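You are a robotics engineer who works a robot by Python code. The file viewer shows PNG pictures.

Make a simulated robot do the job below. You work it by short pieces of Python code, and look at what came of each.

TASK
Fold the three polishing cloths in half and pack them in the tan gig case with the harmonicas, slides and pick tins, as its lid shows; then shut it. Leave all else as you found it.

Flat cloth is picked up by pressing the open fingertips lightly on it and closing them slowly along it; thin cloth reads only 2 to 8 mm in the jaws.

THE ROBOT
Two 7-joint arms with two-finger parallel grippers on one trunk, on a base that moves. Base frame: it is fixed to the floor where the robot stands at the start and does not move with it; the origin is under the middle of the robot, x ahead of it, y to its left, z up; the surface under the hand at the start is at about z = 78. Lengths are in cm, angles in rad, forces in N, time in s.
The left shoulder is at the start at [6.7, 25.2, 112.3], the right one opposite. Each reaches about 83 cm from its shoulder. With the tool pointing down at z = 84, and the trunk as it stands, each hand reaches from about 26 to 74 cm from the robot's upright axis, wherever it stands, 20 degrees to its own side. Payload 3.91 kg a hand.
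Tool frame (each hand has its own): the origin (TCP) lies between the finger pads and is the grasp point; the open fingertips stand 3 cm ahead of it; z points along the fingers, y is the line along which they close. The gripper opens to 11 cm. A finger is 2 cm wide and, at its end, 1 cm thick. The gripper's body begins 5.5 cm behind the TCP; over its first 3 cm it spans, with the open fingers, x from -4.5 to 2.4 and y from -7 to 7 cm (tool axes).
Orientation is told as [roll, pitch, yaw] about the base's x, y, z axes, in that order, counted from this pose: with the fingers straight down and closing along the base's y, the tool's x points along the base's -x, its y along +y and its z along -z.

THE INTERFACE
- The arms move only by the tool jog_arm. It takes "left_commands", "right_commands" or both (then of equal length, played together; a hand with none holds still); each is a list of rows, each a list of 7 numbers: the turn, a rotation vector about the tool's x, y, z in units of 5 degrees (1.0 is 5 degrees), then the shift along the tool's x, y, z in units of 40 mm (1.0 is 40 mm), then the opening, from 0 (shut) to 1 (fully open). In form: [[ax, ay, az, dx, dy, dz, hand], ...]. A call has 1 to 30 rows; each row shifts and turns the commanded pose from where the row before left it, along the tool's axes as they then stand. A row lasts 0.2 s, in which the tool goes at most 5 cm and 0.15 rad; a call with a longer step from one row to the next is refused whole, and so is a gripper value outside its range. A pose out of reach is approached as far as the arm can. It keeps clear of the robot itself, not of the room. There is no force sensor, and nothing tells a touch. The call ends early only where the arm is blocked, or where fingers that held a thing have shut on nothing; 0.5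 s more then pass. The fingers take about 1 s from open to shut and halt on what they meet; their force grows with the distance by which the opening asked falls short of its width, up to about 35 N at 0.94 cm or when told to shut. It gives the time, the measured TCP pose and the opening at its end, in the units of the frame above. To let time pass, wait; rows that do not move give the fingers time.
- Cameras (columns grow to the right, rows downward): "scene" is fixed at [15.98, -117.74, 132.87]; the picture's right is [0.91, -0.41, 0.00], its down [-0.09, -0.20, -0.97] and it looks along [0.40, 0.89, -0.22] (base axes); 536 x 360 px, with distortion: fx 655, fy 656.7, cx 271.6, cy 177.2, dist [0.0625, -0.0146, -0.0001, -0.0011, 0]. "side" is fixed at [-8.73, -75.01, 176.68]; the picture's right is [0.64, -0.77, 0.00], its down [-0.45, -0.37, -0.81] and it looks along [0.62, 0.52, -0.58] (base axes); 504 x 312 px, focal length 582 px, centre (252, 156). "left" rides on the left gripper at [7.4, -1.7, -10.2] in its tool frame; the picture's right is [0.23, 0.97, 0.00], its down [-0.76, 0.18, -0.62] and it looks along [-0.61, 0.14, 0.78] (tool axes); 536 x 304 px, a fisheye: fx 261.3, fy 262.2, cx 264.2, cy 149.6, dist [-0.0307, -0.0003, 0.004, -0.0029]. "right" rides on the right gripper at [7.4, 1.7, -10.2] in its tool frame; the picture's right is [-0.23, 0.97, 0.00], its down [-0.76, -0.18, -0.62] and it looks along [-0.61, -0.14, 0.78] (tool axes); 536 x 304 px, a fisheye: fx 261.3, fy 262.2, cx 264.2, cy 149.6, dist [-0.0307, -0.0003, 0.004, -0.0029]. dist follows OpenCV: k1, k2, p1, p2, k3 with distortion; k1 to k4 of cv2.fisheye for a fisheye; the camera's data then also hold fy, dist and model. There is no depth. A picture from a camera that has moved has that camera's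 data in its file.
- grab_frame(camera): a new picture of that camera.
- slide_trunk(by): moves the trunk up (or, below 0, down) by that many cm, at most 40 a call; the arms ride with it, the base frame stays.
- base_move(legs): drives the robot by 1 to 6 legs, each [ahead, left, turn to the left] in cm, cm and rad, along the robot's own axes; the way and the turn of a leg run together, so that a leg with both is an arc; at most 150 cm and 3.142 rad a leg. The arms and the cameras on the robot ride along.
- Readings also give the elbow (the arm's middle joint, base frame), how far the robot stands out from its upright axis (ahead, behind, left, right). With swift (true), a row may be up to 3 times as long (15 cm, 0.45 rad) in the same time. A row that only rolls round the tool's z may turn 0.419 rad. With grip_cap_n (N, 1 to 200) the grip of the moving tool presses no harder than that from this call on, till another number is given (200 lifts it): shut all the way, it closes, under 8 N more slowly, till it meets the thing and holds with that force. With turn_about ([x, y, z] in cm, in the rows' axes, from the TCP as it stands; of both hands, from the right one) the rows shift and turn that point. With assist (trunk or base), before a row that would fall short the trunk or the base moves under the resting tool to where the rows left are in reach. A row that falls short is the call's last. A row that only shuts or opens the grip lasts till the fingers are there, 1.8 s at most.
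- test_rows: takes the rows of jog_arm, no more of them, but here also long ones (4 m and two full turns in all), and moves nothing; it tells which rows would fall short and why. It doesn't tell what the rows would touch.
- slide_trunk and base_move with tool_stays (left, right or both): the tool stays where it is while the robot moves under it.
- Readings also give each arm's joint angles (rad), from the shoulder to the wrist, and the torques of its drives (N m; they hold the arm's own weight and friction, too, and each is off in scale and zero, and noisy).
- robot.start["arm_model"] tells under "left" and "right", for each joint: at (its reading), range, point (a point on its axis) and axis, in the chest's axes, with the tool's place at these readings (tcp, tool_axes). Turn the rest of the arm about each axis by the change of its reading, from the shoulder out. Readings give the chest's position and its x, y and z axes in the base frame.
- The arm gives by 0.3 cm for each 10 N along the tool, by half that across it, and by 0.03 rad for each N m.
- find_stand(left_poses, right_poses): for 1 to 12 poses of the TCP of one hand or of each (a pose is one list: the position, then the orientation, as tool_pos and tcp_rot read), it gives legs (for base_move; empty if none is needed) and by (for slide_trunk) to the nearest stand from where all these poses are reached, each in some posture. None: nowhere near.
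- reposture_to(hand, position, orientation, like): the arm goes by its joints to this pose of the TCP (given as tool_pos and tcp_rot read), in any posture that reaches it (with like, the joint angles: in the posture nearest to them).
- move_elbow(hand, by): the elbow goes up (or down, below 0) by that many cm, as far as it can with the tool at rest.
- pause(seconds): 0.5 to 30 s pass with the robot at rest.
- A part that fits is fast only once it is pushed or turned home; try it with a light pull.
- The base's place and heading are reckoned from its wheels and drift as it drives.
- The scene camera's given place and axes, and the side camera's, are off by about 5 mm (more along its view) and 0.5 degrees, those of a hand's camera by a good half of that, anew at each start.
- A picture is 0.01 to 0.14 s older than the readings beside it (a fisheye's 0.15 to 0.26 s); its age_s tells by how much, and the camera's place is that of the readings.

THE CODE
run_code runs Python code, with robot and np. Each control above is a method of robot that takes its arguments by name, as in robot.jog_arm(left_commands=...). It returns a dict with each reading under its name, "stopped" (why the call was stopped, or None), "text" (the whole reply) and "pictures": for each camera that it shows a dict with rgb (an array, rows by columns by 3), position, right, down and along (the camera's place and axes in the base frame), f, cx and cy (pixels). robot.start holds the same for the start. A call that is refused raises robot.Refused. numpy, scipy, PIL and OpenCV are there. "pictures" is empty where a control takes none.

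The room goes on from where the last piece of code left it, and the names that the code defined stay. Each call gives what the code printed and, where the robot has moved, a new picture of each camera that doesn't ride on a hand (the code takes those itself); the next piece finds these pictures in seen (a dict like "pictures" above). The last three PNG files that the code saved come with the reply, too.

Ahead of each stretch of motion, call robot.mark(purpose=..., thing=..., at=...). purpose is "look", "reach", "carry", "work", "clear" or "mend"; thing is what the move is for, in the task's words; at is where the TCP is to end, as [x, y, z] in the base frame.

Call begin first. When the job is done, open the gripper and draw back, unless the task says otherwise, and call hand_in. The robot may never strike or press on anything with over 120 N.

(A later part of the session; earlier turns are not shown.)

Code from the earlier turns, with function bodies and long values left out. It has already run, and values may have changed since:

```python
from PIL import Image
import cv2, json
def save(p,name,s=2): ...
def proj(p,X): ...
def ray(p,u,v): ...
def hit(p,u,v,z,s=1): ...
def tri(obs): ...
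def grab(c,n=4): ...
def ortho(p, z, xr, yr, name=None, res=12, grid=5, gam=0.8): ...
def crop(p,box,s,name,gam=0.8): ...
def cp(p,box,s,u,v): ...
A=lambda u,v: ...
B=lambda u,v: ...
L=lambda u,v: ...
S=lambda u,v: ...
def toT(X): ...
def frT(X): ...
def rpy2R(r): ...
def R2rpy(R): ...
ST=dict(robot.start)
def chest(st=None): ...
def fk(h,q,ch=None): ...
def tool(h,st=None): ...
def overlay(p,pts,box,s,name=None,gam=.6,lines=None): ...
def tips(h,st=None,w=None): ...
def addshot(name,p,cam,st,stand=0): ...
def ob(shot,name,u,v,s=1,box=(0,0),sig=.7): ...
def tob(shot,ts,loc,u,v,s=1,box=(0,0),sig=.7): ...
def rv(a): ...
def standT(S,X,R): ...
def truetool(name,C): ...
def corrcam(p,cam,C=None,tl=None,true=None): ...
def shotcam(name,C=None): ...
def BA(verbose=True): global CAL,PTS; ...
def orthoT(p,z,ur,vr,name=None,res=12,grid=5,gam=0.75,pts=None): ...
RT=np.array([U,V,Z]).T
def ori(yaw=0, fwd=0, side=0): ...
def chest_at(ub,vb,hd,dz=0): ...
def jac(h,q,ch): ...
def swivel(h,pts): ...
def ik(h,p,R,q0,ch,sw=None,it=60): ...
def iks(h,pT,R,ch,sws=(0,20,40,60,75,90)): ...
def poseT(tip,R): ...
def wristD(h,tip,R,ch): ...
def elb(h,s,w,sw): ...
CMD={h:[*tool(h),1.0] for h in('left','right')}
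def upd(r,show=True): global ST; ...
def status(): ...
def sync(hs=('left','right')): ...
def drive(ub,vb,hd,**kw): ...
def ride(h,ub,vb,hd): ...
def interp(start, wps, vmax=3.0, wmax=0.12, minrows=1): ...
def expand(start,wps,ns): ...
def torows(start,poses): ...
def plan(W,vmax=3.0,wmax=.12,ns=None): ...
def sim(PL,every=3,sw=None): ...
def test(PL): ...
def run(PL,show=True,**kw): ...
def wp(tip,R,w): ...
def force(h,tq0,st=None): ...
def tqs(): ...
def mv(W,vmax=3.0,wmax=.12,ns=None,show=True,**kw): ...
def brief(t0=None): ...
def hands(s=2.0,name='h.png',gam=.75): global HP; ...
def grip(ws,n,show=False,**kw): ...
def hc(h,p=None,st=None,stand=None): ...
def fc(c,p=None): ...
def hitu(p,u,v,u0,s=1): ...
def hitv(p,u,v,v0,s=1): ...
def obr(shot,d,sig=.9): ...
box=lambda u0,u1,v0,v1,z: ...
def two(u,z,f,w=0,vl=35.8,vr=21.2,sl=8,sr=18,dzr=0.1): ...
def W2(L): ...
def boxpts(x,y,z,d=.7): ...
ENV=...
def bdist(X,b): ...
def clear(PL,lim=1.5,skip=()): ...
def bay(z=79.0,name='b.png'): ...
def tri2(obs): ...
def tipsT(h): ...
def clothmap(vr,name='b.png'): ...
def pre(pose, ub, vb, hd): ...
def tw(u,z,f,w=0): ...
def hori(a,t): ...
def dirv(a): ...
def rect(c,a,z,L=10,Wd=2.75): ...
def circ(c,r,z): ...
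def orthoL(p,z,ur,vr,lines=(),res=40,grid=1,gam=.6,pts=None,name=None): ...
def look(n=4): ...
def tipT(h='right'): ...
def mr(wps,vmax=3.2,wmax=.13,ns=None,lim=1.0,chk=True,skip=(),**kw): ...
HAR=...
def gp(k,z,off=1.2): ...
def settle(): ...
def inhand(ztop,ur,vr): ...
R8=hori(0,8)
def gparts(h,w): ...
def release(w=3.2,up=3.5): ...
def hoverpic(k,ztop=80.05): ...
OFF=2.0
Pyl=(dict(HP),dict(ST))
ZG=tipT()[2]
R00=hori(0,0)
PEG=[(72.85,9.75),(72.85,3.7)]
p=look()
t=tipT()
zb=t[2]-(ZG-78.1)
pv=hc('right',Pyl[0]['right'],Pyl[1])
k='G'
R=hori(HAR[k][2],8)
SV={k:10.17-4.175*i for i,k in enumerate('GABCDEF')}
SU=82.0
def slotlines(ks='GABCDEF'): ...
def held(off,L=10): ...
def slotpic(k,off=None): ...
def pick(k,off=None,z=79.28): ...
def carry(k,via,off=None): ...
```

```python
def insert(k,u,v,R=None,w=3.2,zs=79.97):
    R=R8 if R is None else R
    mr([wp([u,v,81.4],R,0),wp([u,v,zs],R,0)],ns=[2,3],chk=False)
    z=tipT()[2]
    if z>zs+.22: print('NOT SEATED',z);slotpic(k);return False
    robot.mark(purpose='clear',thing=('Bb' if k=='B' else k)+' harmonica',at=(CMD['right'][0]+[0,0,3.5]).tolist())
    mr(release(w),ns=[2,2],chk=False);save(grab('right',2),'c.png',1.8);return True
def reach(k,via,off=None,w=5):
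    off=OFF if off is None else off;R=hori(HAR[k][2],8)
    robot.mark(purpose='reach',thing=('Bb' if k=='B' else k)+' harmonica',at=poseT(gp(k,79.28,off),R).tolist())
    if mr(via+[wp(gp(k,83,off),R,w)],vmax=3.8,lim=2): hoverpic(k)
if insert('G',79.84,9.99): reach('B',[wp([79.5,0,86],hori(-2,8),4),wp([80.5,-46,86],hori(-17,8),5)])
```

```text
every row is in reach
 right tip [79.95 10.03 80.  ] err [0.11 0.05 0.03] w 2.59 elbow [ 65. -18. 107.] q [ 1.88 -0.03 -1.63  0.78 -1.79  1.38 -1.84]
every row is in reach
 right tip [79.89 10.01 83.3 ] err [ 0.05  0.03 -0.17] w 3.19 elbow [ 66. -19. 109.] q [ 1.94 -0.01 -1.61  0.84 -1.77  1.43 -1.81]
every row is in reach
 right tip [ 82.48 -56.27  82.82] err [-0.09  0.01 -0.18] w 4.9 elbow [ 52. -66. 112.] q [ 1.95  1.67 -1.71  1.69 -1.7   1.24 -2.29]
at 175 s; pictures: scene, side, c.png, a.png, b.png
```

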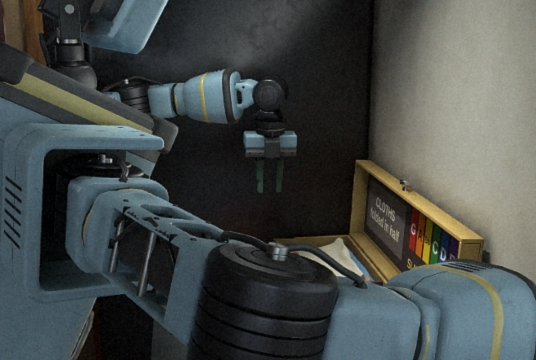

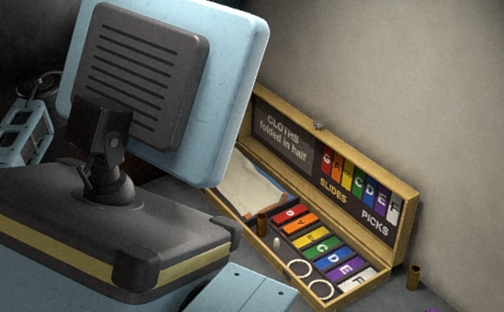

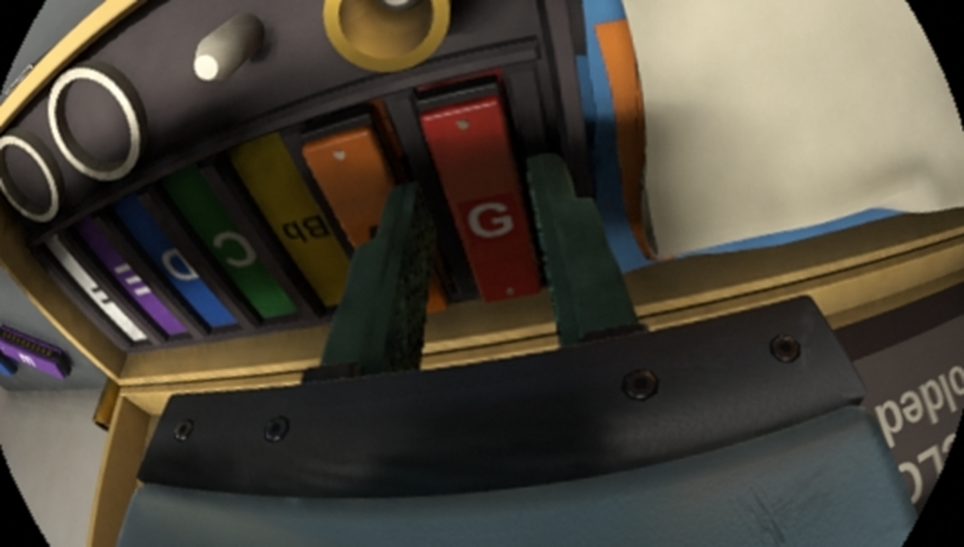

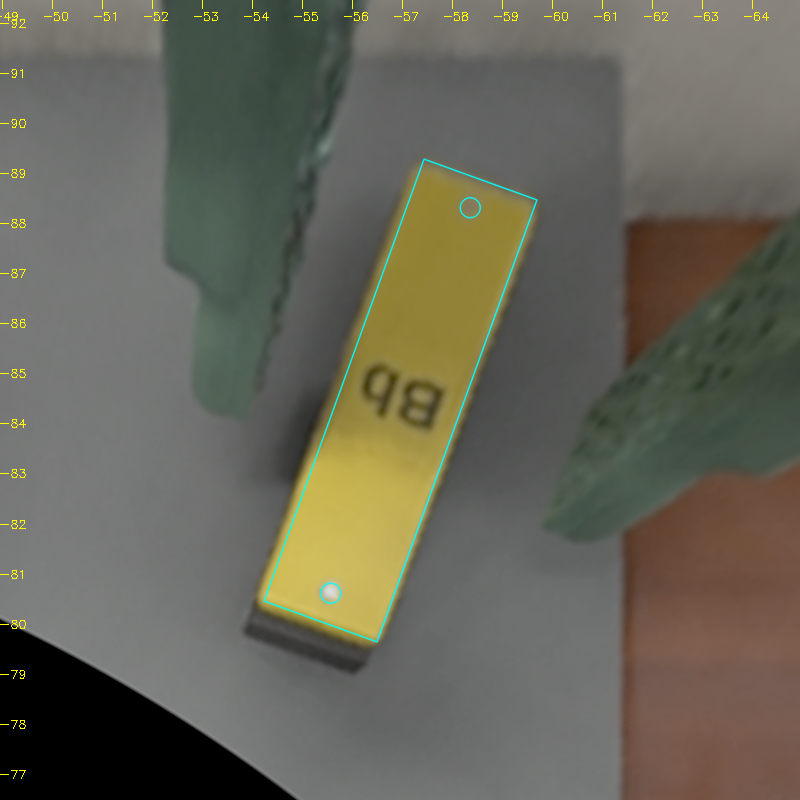

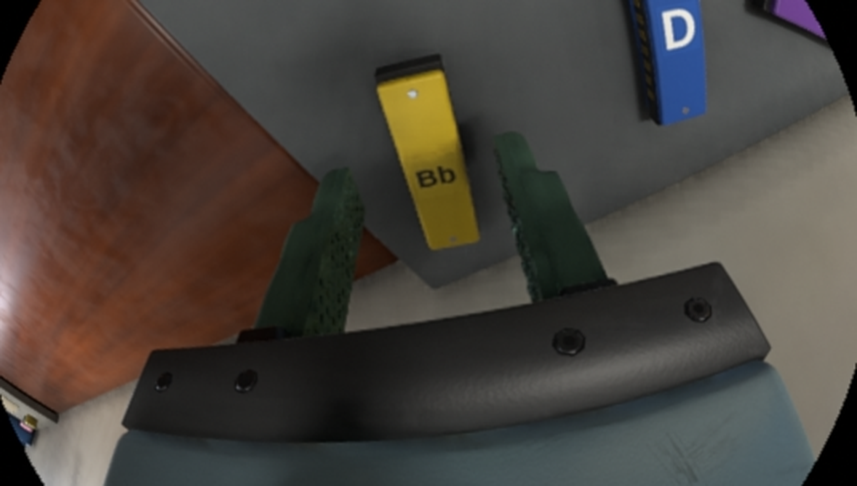

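```python
if pick('B'): carry('B',[wp([80.5,-47,85.6],hori(-15,8),0),wp([79.5,-22,85.6],hori(-4,8),0),wp([79.8,-10,85.5],R8,0)])
```

```text
every row is in reach
 right tip [ 82.37 -56.3   79.17] err [-0.22 -0.03 -0.11] w 4.12 elbow [ 53. -66. 112.] q [ 1.88  1.64 -1.76  1.66 -1.71  1.12 -2.27]
w 2.6 [ 82.39 -56.27  79.17]
every row is in reach
 right tip [79.98  1.9  82.49] err [-0.01  0.08 -0.21] w 2.6 elbow [ 70. -28. 109.] q [ 1.95  0.29 -1.65  1.27 -1.78  1.42 -1.68]
tip [79.98  1.86 82.52]
at 182 s; pictures: scene, side, a.png
```

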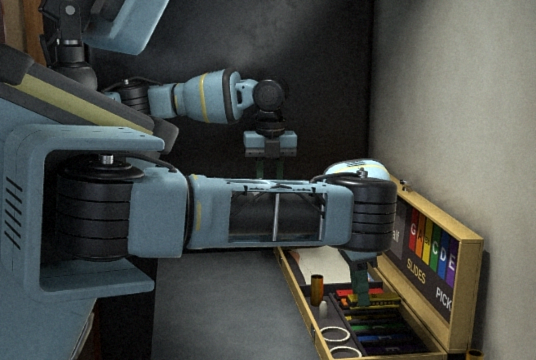

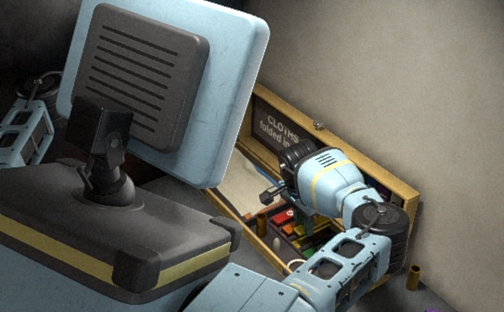

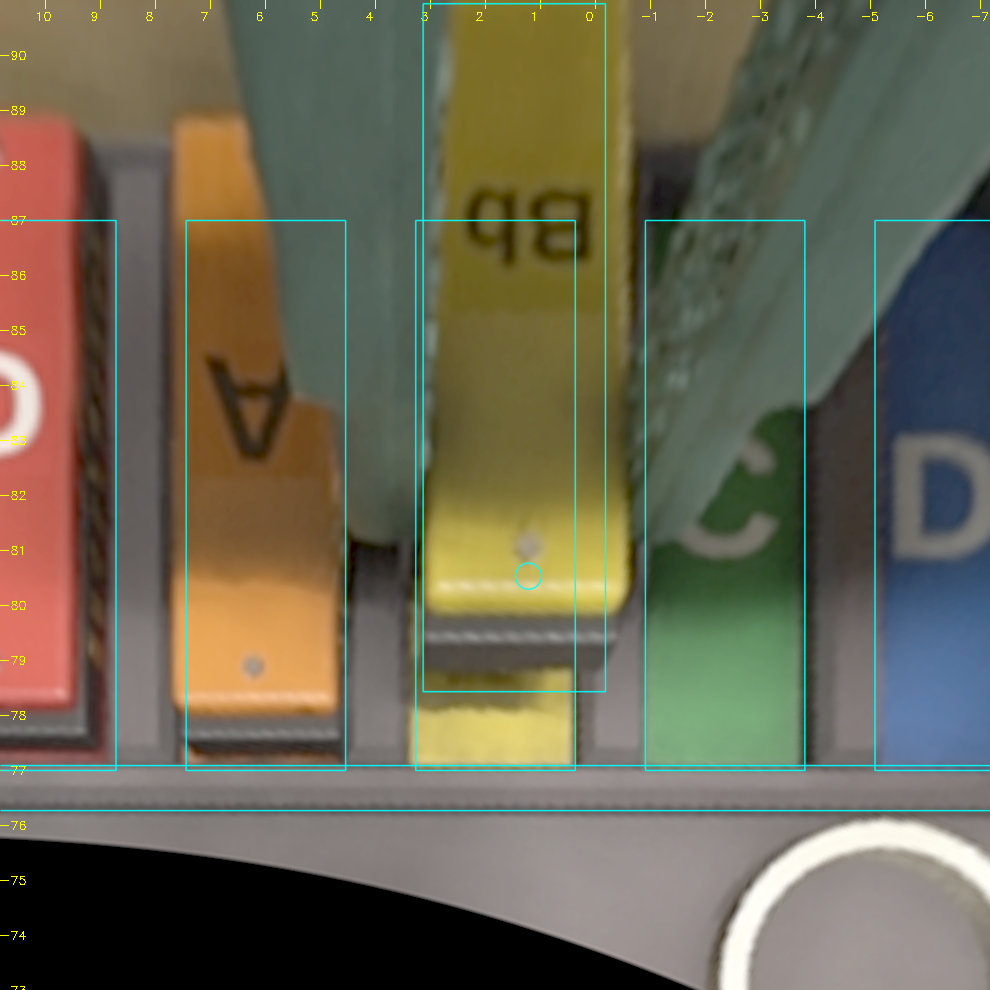

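```python
if insert('B',79.57,1.80): reach('C',[wp([77,-6,86],hori(3,8),4),wp([62,-40,86],hori(22,8),5)])
```

```text
every row is in reach
 right tip [79.69  1.82 79.91] err [ 0.11  0.02 -0.06] w 2.59 elbow [ 70. -28. 107.] q [ 1.91  0.29 -1.66  1.26 -1.81  1.38 -1.67]
every row is in reach
 right tip [79.59  1.84 83.27] err [ 0.01  0.04 -0.2 ] w 3.19 elbow [ 70. -28. 109.] q [ 1.96  0.3  -1.64  1.3  -1.78  1.44 -1.66]
right hand would fall short: row 11, 12, 13, 14, 15, 16 (row 11: joint 4 at its end (1 is at the shoulder); short by 1.3 cm and 0.017 rad; the last pose is in reach with the trunk moved by 5.0 cm; with assist the robot looks for a place from which the rows are in reach)
right 0 tcp [78. -1. 87.] elbow [ 71. -31. 110.] wrist [ 76.  -1. 106.] [ 1.98  0.39 -1.64  1.44 -1.77  1.45 -1.64] 
right 3 tcp [75. -9. 89.] elbow [ 71. -40. 111.] wrist [ 72. -10. 108.] [ 2.    0.67 -1.64  1.83 -1.78  1.48 -1.6 ] 
right 6 tcp [ 71. -20.  89.] elbow [ 67. -51. 111.] wrist [ 68. -20. 108.] [ 2.01  1.   -1.67  2.2  -1.82  1.46 -1.66] 
right 9 tcp [ 66. -30.  89.] elbow [ 60. -61. 111.] wrist [ 64. -31. 108.] [ 2.    1.39 -1.7   2.47 -1.86  1.42 -1.87] 
right 12 tcp [ 62. -40.  89.] elbow [ 45. -68. 113.] wrist [ 62. -43. 107.] [ 1.98  1.88 -1.72  2.51 -1.86  1.34 -2.32] ERR 4.8
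right 15 tcp [ 58. -47.  86.] elbow [ 34. -69. 115.] wrist [ 57. -51. 104.] [ 1.88  2.22 -1.84  2.51 -1.94  1.15 -2.69] ERR 4.5
at 185 s; pictures: scene, side, c.png
```

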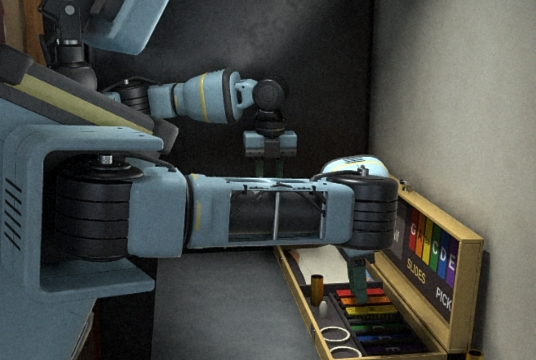

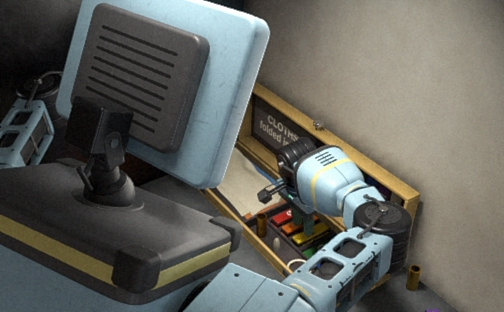

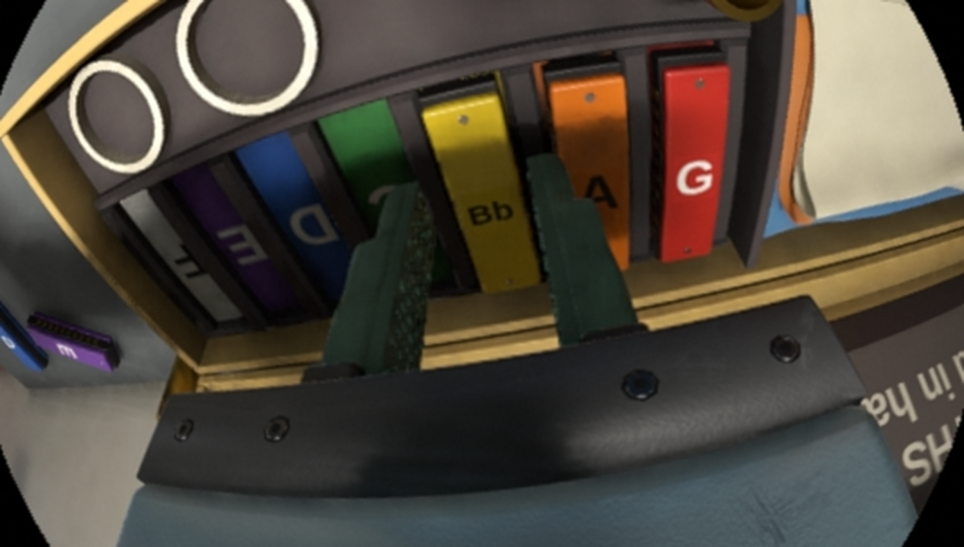

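```python
import inspect
status()
for n in('scene','side'):
    p=grab(n,3);Image.fromarray(p['rgb']).resize((p['rgb'].shape[1]*2,p['rgb'].shape[0]*2),Image.BICUBIC).save(n+'.png')
```

```text
t 185.3 base [ 20.79 -15.88] 25.9 chest [ 25.16 -13.85 113.32] out [67.0, 30.0, 47.0, 39.0]
  left tcp [66.03 30.87 99.94] tip [66.02 31.08 96.95] err [ 0.03  0.08 -0.05] 0.3 w 2.94 elbow [ 36.1  36.1 115.6] sw -1 
     q [2.164, 0.557, -1.545, 1.309, 1.571, -1.698, -1.269] tq [19.43, 0.45, 7.69, 0.03, -0.1, 0.04, 0.04]
  right tcp [79.17  1.84 86.24] tip [79.59  1.84 83.27] err [ 0.01  0.04 -0.2 ] 0.43 w 3.19 elbow [ 70.  -28.  108.9] sw 1 
     q [1.958, 0.3, -1.639, 1.3, -1.777, 1.436, -1.663] tq [20.36, -0.62, 6.76, 0.98, -0.05, 0.1, -0.1]
at 185 s; pictures: scene.png, side.png
```

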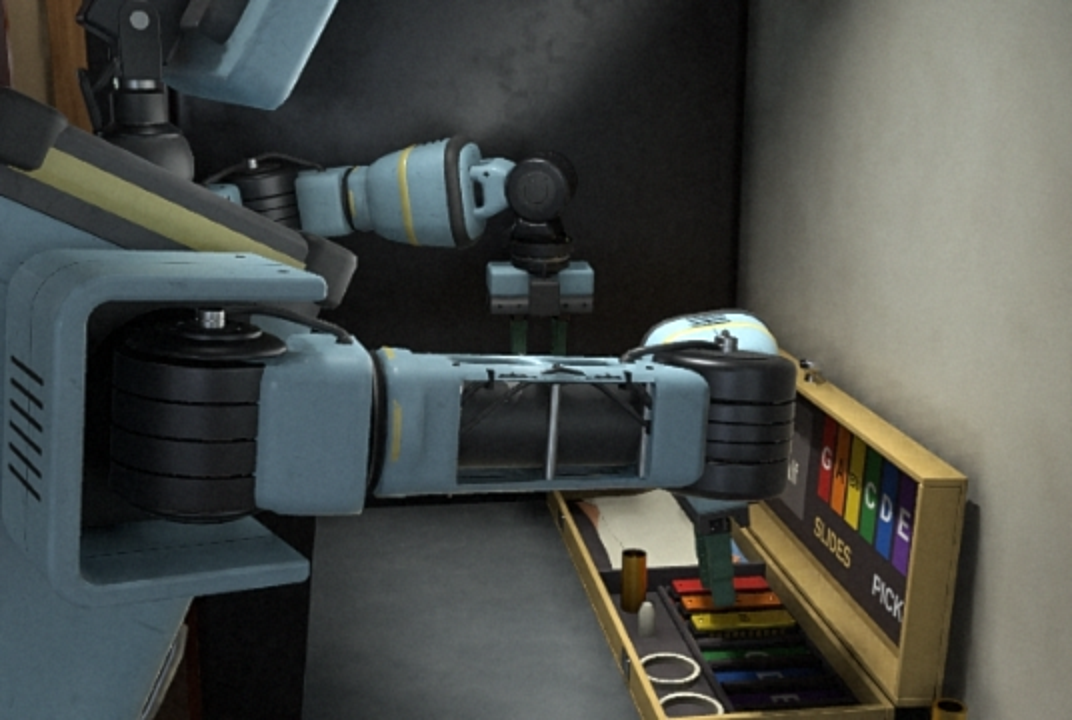

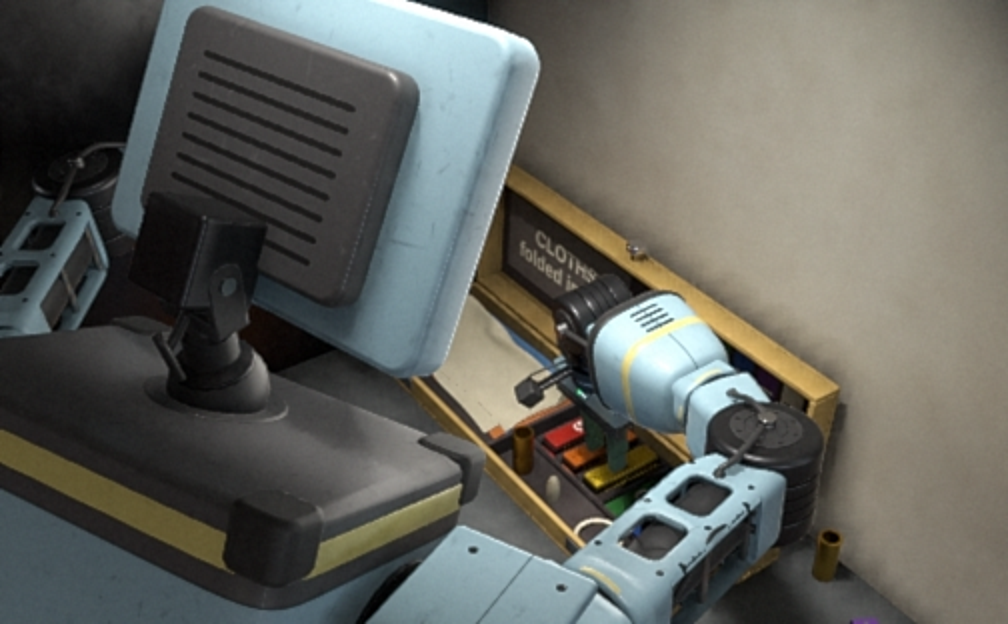

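```python
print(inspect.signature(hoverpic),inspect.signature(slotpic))
reach('D',[wp([79.6,-3,85.2],R8,3.4),wp([80,-22,85.6],hori(-4,8),4.2),wp([80.8,-38,85],hori(-9,8),5)])
```

```text
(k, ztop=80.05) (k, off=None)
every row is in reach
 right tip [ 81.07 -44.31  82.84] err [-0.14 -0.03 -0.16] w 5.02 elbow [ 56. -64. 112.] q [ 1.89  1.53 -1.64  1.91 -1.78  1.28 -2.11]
at 189 s; pictures: scene, side, a.png, b.png
```

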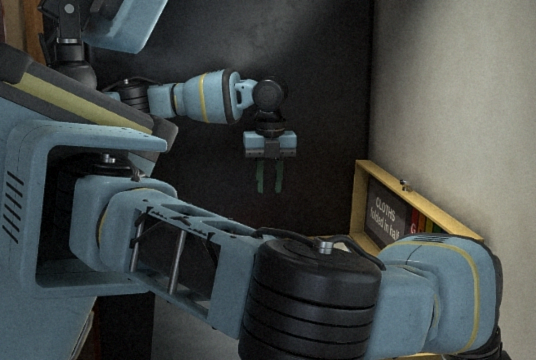

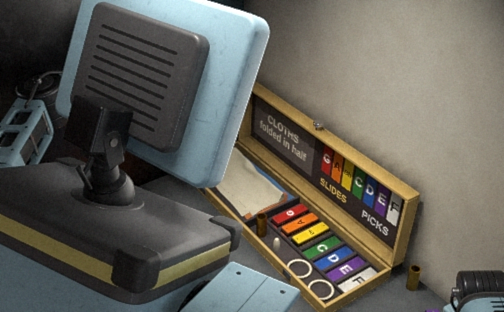

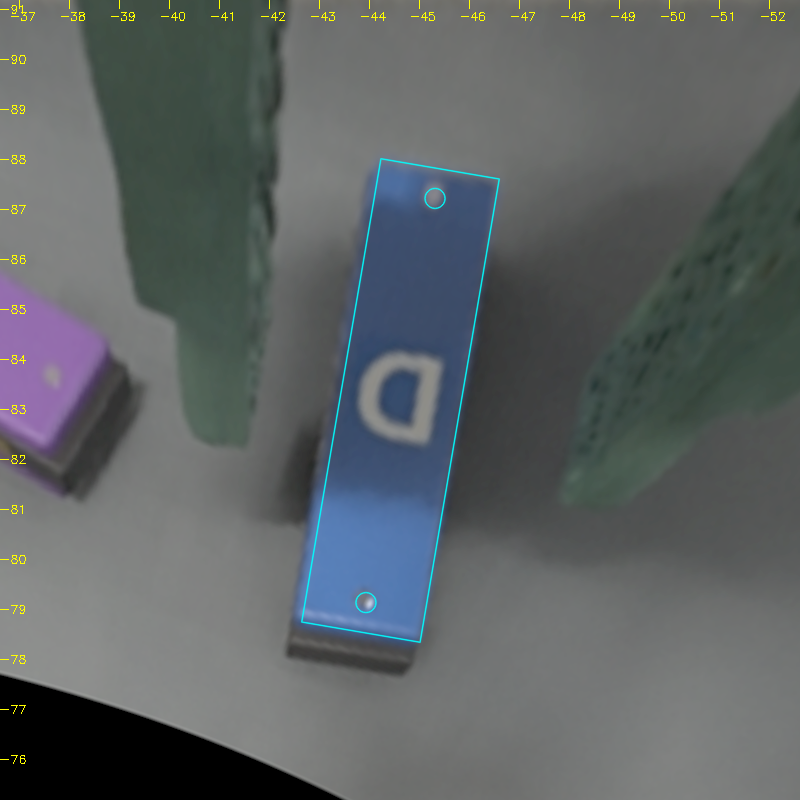

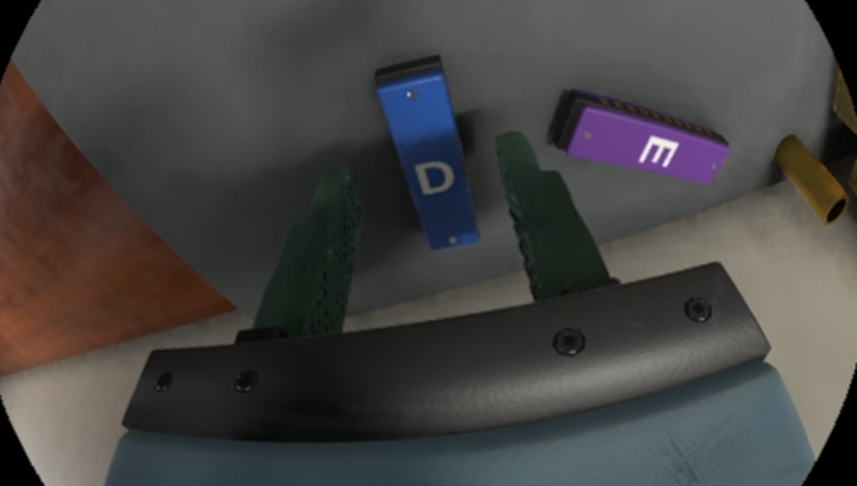

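```python
HAR['D']=(83.2,-44.62,-9.7)
if pick('D'): carry('D',[wp([80.5,-38,85.6],hori(-8,8),0),wp([79.8,-22,85.6],hori(-3,8),0),wp([79.9,-13,85.4],R8,0)])
```

```text
every row is in reach
 right tip [ 81.11 -44.23  79.11] err [-0.12  0.06 -0.17] w 4.12 elbow [ 56. -63. 111.] q [ 1.82  1.5  -1.68  1.87 -1.82  1.18 -2.08]
w 2.6 [ 81.11 -44.24  79.12]
every row is in reach
 right tip [80.01 -6.44 82.56] err [-0.01  0.08 -0.14] w 2.59 elbow [ 71. -36. 109.] q [ 1.96  0.55 -1.67  1.57 -1.8   1.41 -1.64]
tip [79.99 -6.49 82.51]
at 196 s; pictures: scene, side, a.png
```

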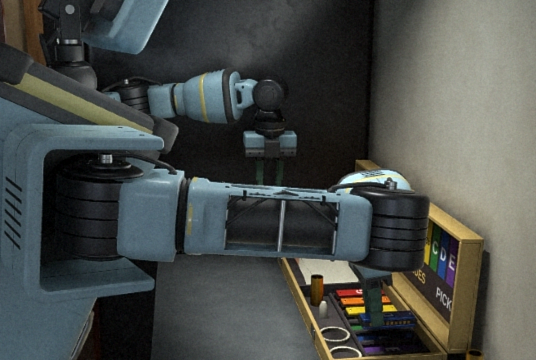

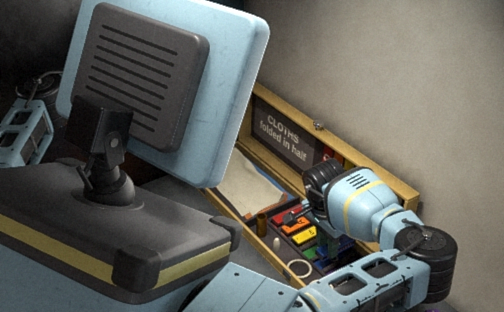

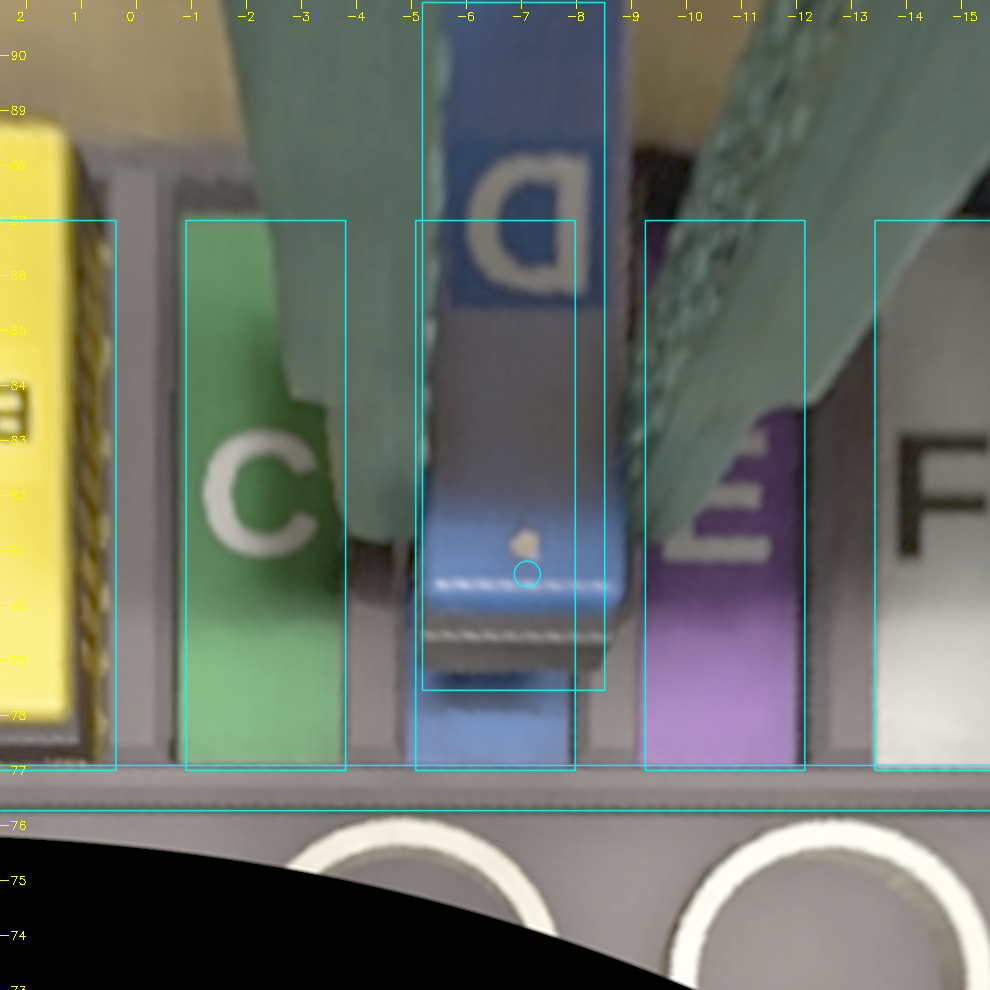

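```python
insert('D',79.63,-6.5)
p=grab('side',3);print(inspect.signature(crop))
```

```text
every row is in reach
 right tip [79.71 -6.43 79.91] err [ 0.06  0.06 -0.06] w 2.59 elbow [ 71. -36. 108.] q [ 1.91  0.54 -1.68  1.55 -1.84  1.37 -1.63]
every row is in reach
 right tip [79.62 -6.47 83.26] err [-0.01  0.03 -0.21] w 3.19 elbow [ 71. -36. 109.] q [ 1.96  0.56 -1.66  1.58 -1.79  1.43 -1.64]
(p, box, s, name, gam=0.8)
at 198 s; pictures: scene, side, c.png
```

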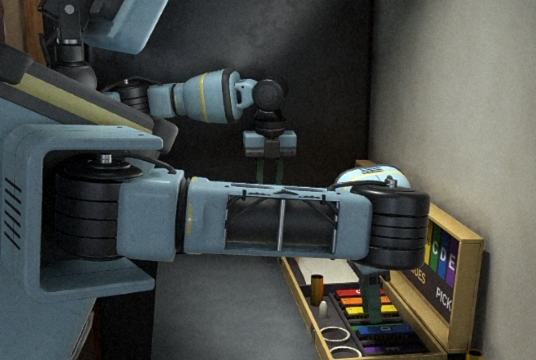

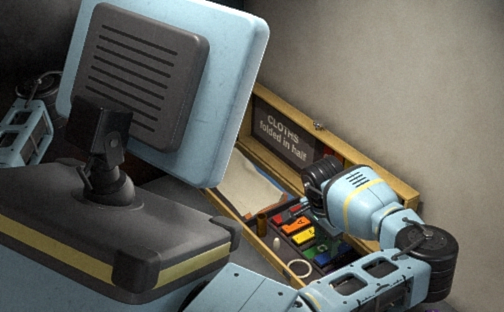

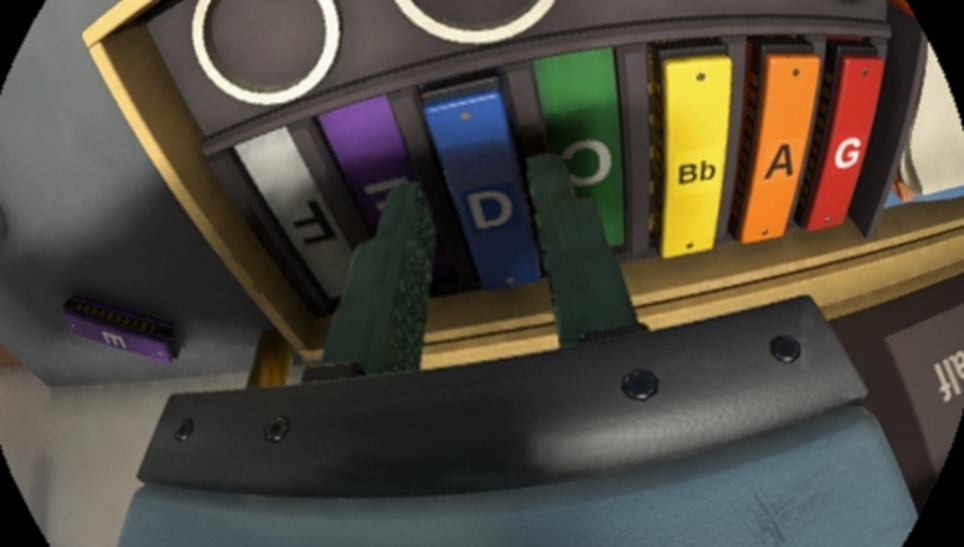

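```python
settle_p=look()
orthoL(settle_p,80.85,(74,90),(-18,13),lines=[rect(SU,SV[k],0,10,2.6,80.85) for k in 'GABD'] if 0 else [],res=32,name='a.png')
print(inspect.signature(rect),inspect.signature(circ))
def mind(h,pose,skip=()):
    p,R,g=pose;b=(99,)
    for n,X in gparts(h,g*11).items():
        Y=(X@R.T+p)@RT
        for e,bb in ENV.items():
            if e in skip: continue
            d=float(bdist(Y,bb))
            if d<b[0]: b=(round(d,2),n,e)
    return b
S1=np.array([90.6,-22.2])
def sgrip(a,t,z=81.9,ahead=.7,S=None):
    S=S1 if S is None else S;R=hori(a,t);d=RT.T@R[:,2];return np.array([S[0],S[1],z+ahead*np.cos(np.radians(t))])+ahead*d,R
for t in(20,25,30,35,40,45):
    row=[]
    for a in(0,5,10,15,20,25,30):
        tp,R=sgrip(a,t);q,e,_=ik('right',poseT(tp,R),R,ST['right_joint angles'],chest(),0)
        row.append('%s:%s%s'%(a,mind('right',wp(tp,R,4.2)),'!' if e>.1 else ''))
    print(t,*row)
print({k:(v.min(0).round(1),v.max(0).round(1)) for k,v in gparts('right',4.2).items()})
```

```text
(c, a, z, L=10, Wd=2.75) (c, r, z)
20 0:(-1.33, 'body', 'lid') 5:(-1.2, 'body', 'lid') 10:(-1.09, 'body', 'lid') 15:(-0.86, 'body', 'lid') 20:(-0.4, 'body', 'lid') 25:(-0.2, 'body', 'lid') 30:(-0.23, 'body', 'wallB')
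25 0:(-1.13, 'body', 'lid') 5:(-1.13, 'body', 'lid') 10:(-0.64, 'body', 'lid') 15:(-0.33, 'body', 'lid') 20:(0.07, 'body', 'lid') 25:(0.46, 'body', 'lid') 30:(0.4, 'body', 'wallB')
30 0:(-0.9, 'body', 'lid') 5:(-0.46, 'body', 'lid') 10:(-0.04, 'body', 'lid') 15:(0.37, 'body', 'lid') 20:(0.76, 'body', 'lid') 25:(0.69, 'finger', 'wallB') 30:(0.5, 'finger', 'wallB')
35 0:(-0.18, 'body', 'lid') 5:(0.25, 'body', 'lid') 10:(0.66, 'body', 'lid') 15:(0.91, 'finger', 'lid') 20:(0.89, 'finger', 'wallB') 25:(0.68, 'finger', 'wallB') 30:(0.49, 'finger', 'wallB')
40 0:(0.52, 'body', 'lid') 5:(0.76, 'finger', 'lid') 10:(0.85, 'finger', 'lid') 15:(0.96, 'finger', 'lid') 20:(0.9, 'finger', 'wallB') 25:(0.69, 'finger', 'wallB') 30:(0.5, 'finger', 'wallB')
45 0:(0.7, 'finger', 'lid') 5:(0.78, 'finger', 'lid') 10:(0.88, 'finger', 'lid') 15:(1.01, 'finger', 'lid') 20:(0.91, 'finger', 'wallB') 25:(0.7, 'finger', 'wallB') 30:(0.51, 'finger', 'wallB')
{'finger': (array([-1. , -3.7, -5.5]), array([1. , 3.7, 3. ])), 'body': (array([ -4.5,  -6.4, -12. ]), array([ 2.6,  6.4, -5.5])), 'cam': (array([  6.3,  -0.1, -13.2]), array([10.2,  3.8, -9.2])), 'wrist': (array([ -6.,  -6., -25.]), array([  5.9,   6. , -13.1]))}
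at 198 s; pictures: a.png
```

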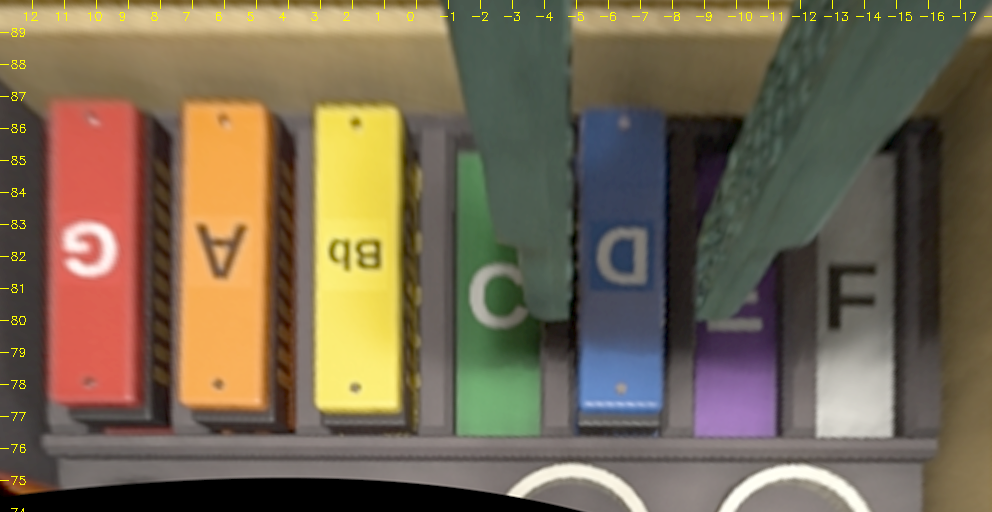

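```python
tp,RS=sgrip(17,40);d=RT.T@RS[:,2]
robot.mark(purpose='reach',thing='slide',at=poseT(tp,RS).tolist())
hv=tp-4.5*d
W=[wp([80.3,-10,85.2],hori(4,15),3.6),wp([84,-20,86],hori(13,32),4.3),wp(hv,RS,4.6)]
if mr(W,vmax=3.4,lim=2.5):
    settle();p=look()
    orthoL(p,84.05,(84,96),(-30,-15),lines=[circ(S1,1.25,84.05),circ(S1,1.25,78.15)],res=50,name='a.png');save(p,'b.png',1.8)
```

```text
near ('right', 'finger', 'lid') (1.77, 7)
every row is in reach
 right tip [ 88.24 -22.97  85.21] err [-0.01 -0.05 -0.13] w 4.49 elbow [ 65. -55. 110.] q [ 1.97  1.15 -1.78  2.   -2.43  1.04 -1.83]
at 201 s; pictures: scene, side, a.png, b.png
```

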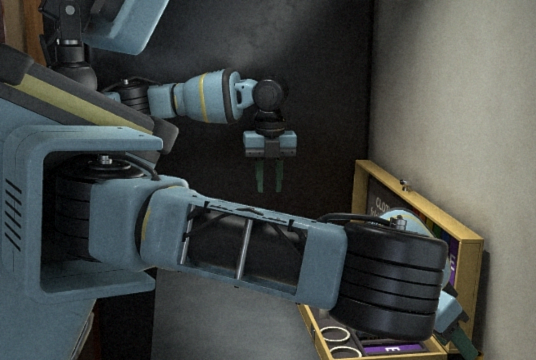

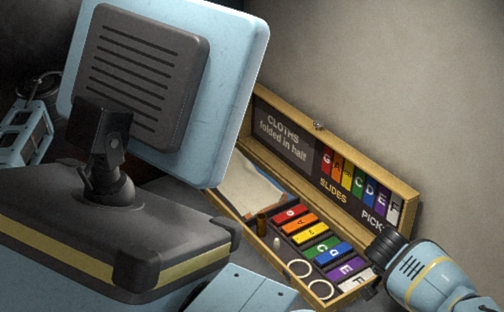

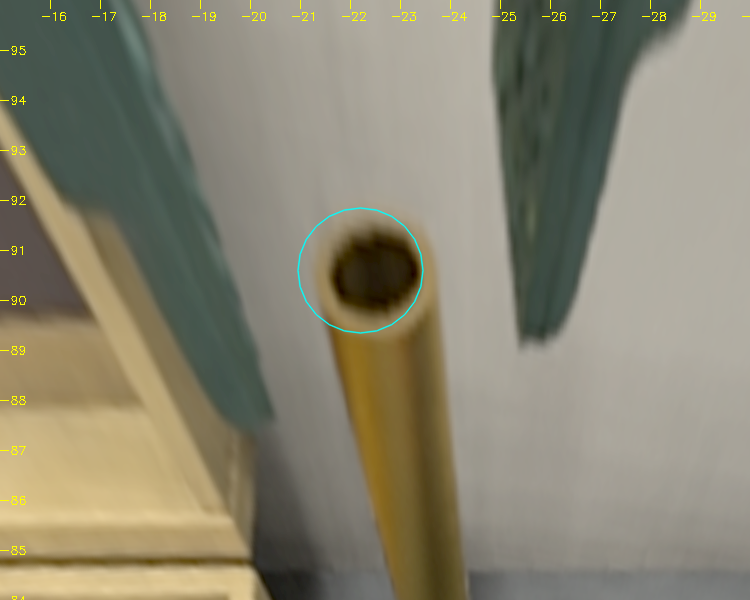

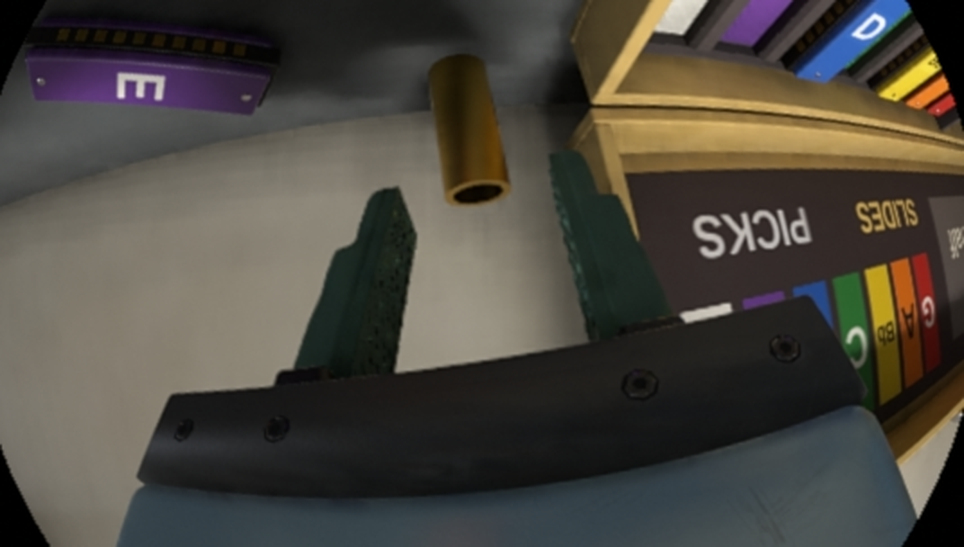

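```python
S1=np.array([90.55,-22.5])
orthoL(p,78.15,(84,98),(-30,-15),lines=[circ(S1,1.25,84.05),circ(S1,1.25,78.15)],res=50,name='a.png')
orthoL(p,80.05,(78,94),(-42,-26),lines=[rect(HAR['E'][:2],HAR['E'][2],80.05)],res=45,name='b.png')
```

```text
at 201 s; pictures: a.png, b.png
```

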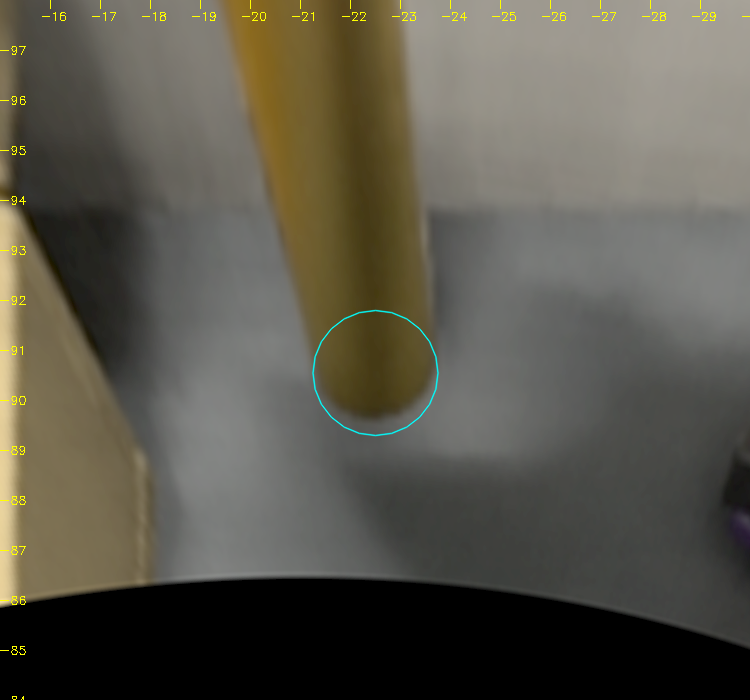

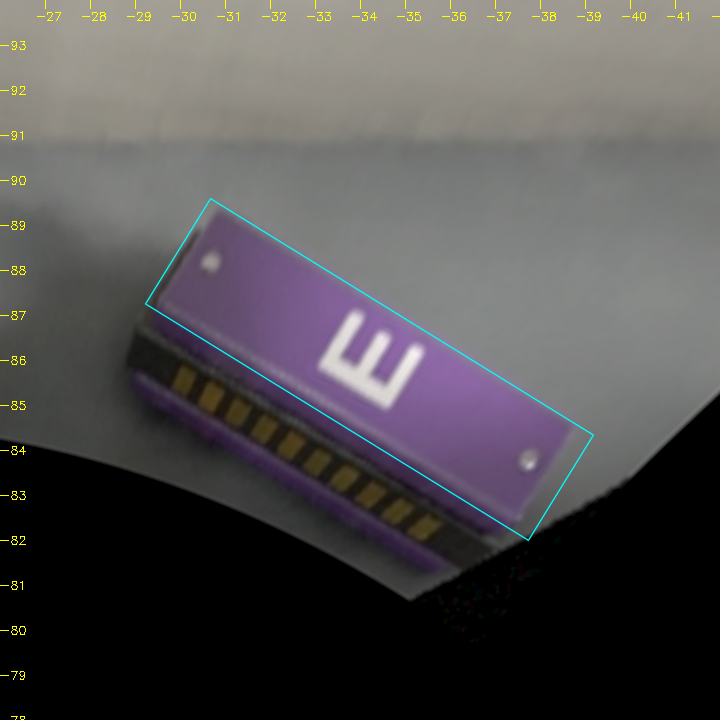

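```python
HAR['E']=(85.95,-34.2,58.2)
S1=np.array([90.7,-22.47]);tp,RS=sgrip(17,40,ahead=.85)
mr([wp(tp,RS,4.0)],ns=[4],lim=1.2)
grip({'right':0},1,grip_cap_n=20);print('w',ST['right_gripper_width'],tipT())
if 2.1<ST['right_gripper_width']<2.7:
    t2,RP=sgrip(8,40,ahead=.85,S=PEG[1]);print(t2)
    robot.mark(purpose='carry',thing='slide',at=poseT(t2+[0,0,.75],RP).tolist())
    W=[wp(tp+[-.5,-.2,2.5],RS,0),wp(tp+[-4.5,-.3,5.6],RS,0),wp([80,-15,88],hori(13,40),0),wp(t2+[.5,-4,5.6],RP,0),wp(t2+[0,0,4.7],RP,0)]
    if mr(W,vmax=3.4,lim=1.2):
        settle();p=look();save(p,'b.png',1.8)
        orthoL(p,81.9,(68,80),(-3,13),lines=[circ(PEG[1],.6,81.9),circ(PEG[1],1.25,82.85),circ(PEG[1],1.25,88.75),circ(PEG[0],1.25,84.8),circ(PEG[1],.7,78.9)],res=50,name='a.png')
```

```text
near ('right', 'finger', 'wallB') (0.87, 3)
every row is in reach
 right tip [ 91.12 -22.26  81.74] err [-0.11  0.07 -0.17] w 3.89 elbow [ 66. -53. 109.] q [ 1.9   1.07 -1.79  1.85 -2.47  0.95 -1.83]
w 2.48 [ 91.13 -22.25  81.74]
[73.39105224  3.77603993 81.9       ]
every row is in reach
 right tip [73.35  3.88 86.41] err [-0.04  0.11 -0.19] w 2.48 elbow [ 69. -27. 108.] q [ 1.91  0.26 -1.7   1.8  -2.41  1.66 -1.27]
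at 207 s; pictures: scene, side, b.png, a.png
```

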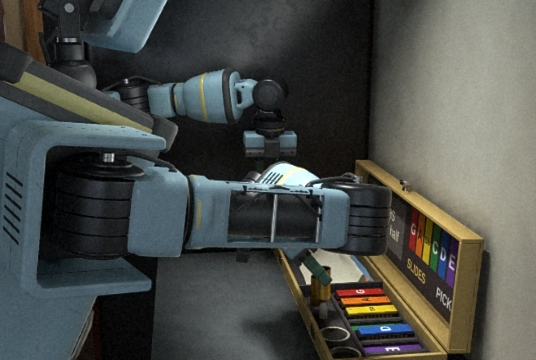

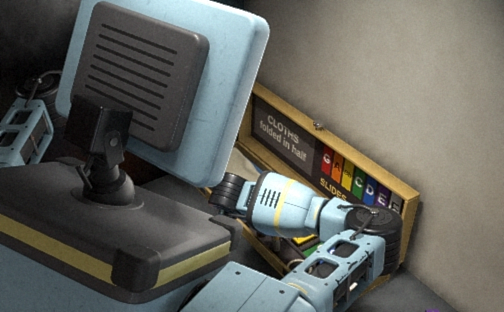

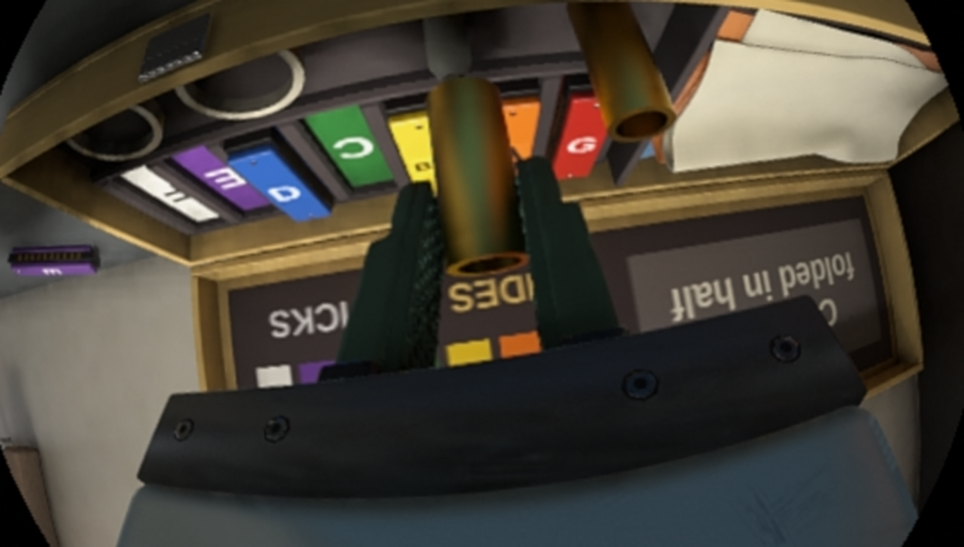

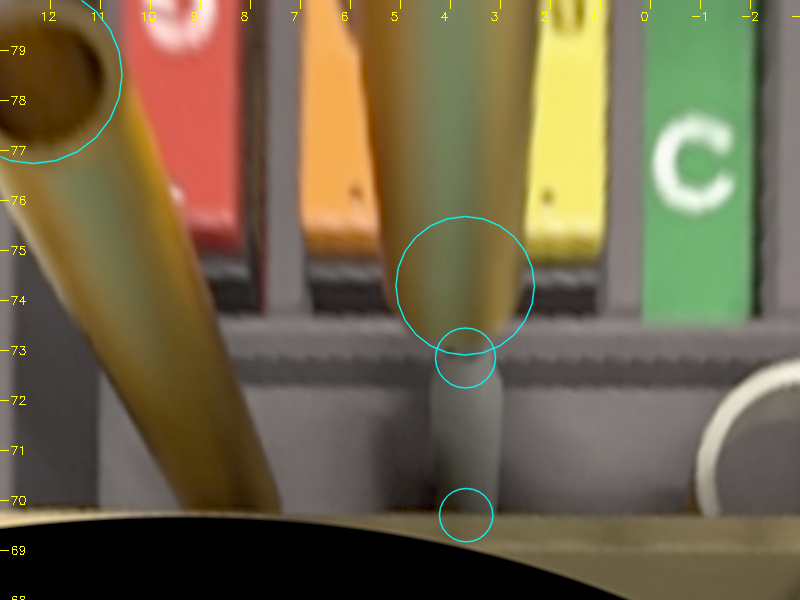

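```python
def over(p,lines,box,s,name,gam=.65):
    x0,y0,x1,y1=box;im=cv2.resize(p['rgb'][y0:y1,x0:x1],None,fx=s,fy=s,interpolation=cv2.INTER_CUBIC);im=(255*(im/255.)**gam).astype(np.uint8)
    for ln in lines:
        uv=(proj(p,frT(np.array(ln,float)))-[x0,y0]+.5)*s-.5
        cv2.polylines(im,[np.round(uv*16).astype(np.int32)],False,(0,255,255),1,cv2.LINE_AA,4)
    Image.fromarray(im).save(name)
c=np.array(PEG[1])+[0,.22]
over(p,[circ(c,1.25,82.85),circ(c,1.25,88.75),circ(PEG[1],.7,80.5)],(200,0,340,170),5,'a.png')
sp=grab('scene',6);crop(sp,(290,245,360,330),10,'b.png',.6)
```

```text
at 207 s; pictures: a.png, b.png
```

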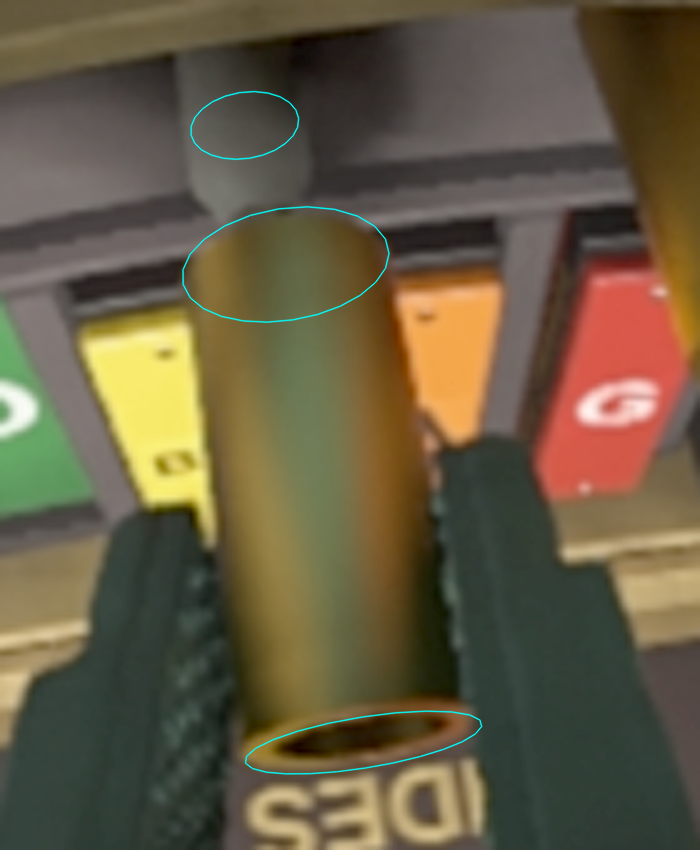

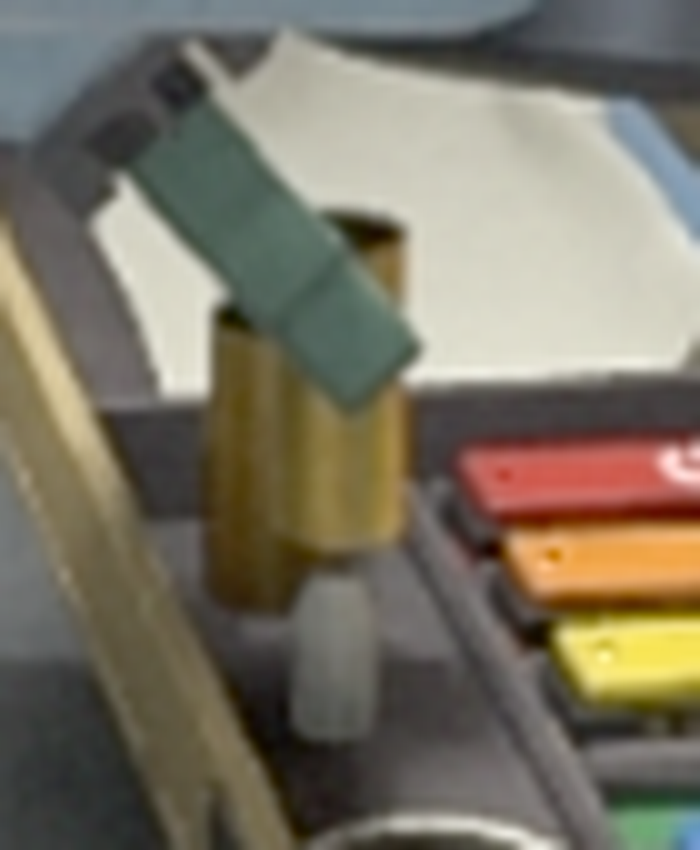

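```python
t3=t2+[-.13,-.2,0]
mr([wp(t3+[0,0,3.9],RP,0),wp(t3+[0,0,2.6],RP,0),wp(t3+[0,0,.68],RP,0)],ns=[1,2,3],chk=False)
print(tipT());sp=grab('scene',4);crop(sp,(290,245,360,330),10,'b.png',.6);save(grab('right',2),'a.png',1.8)
```

```text
every row is in reach
 right tip [73.24  3.67 82.42] err [-0.03  0.1  -0.17] w 2.48 elbow [ 69. -27. 106.] q [ 1.86  0.26 -1.75  1.77 -2.48  1.61 -1.24]
[73.24  3.67 82.42]
at 209 s; pictures: scene, side, b.png, a.png
```

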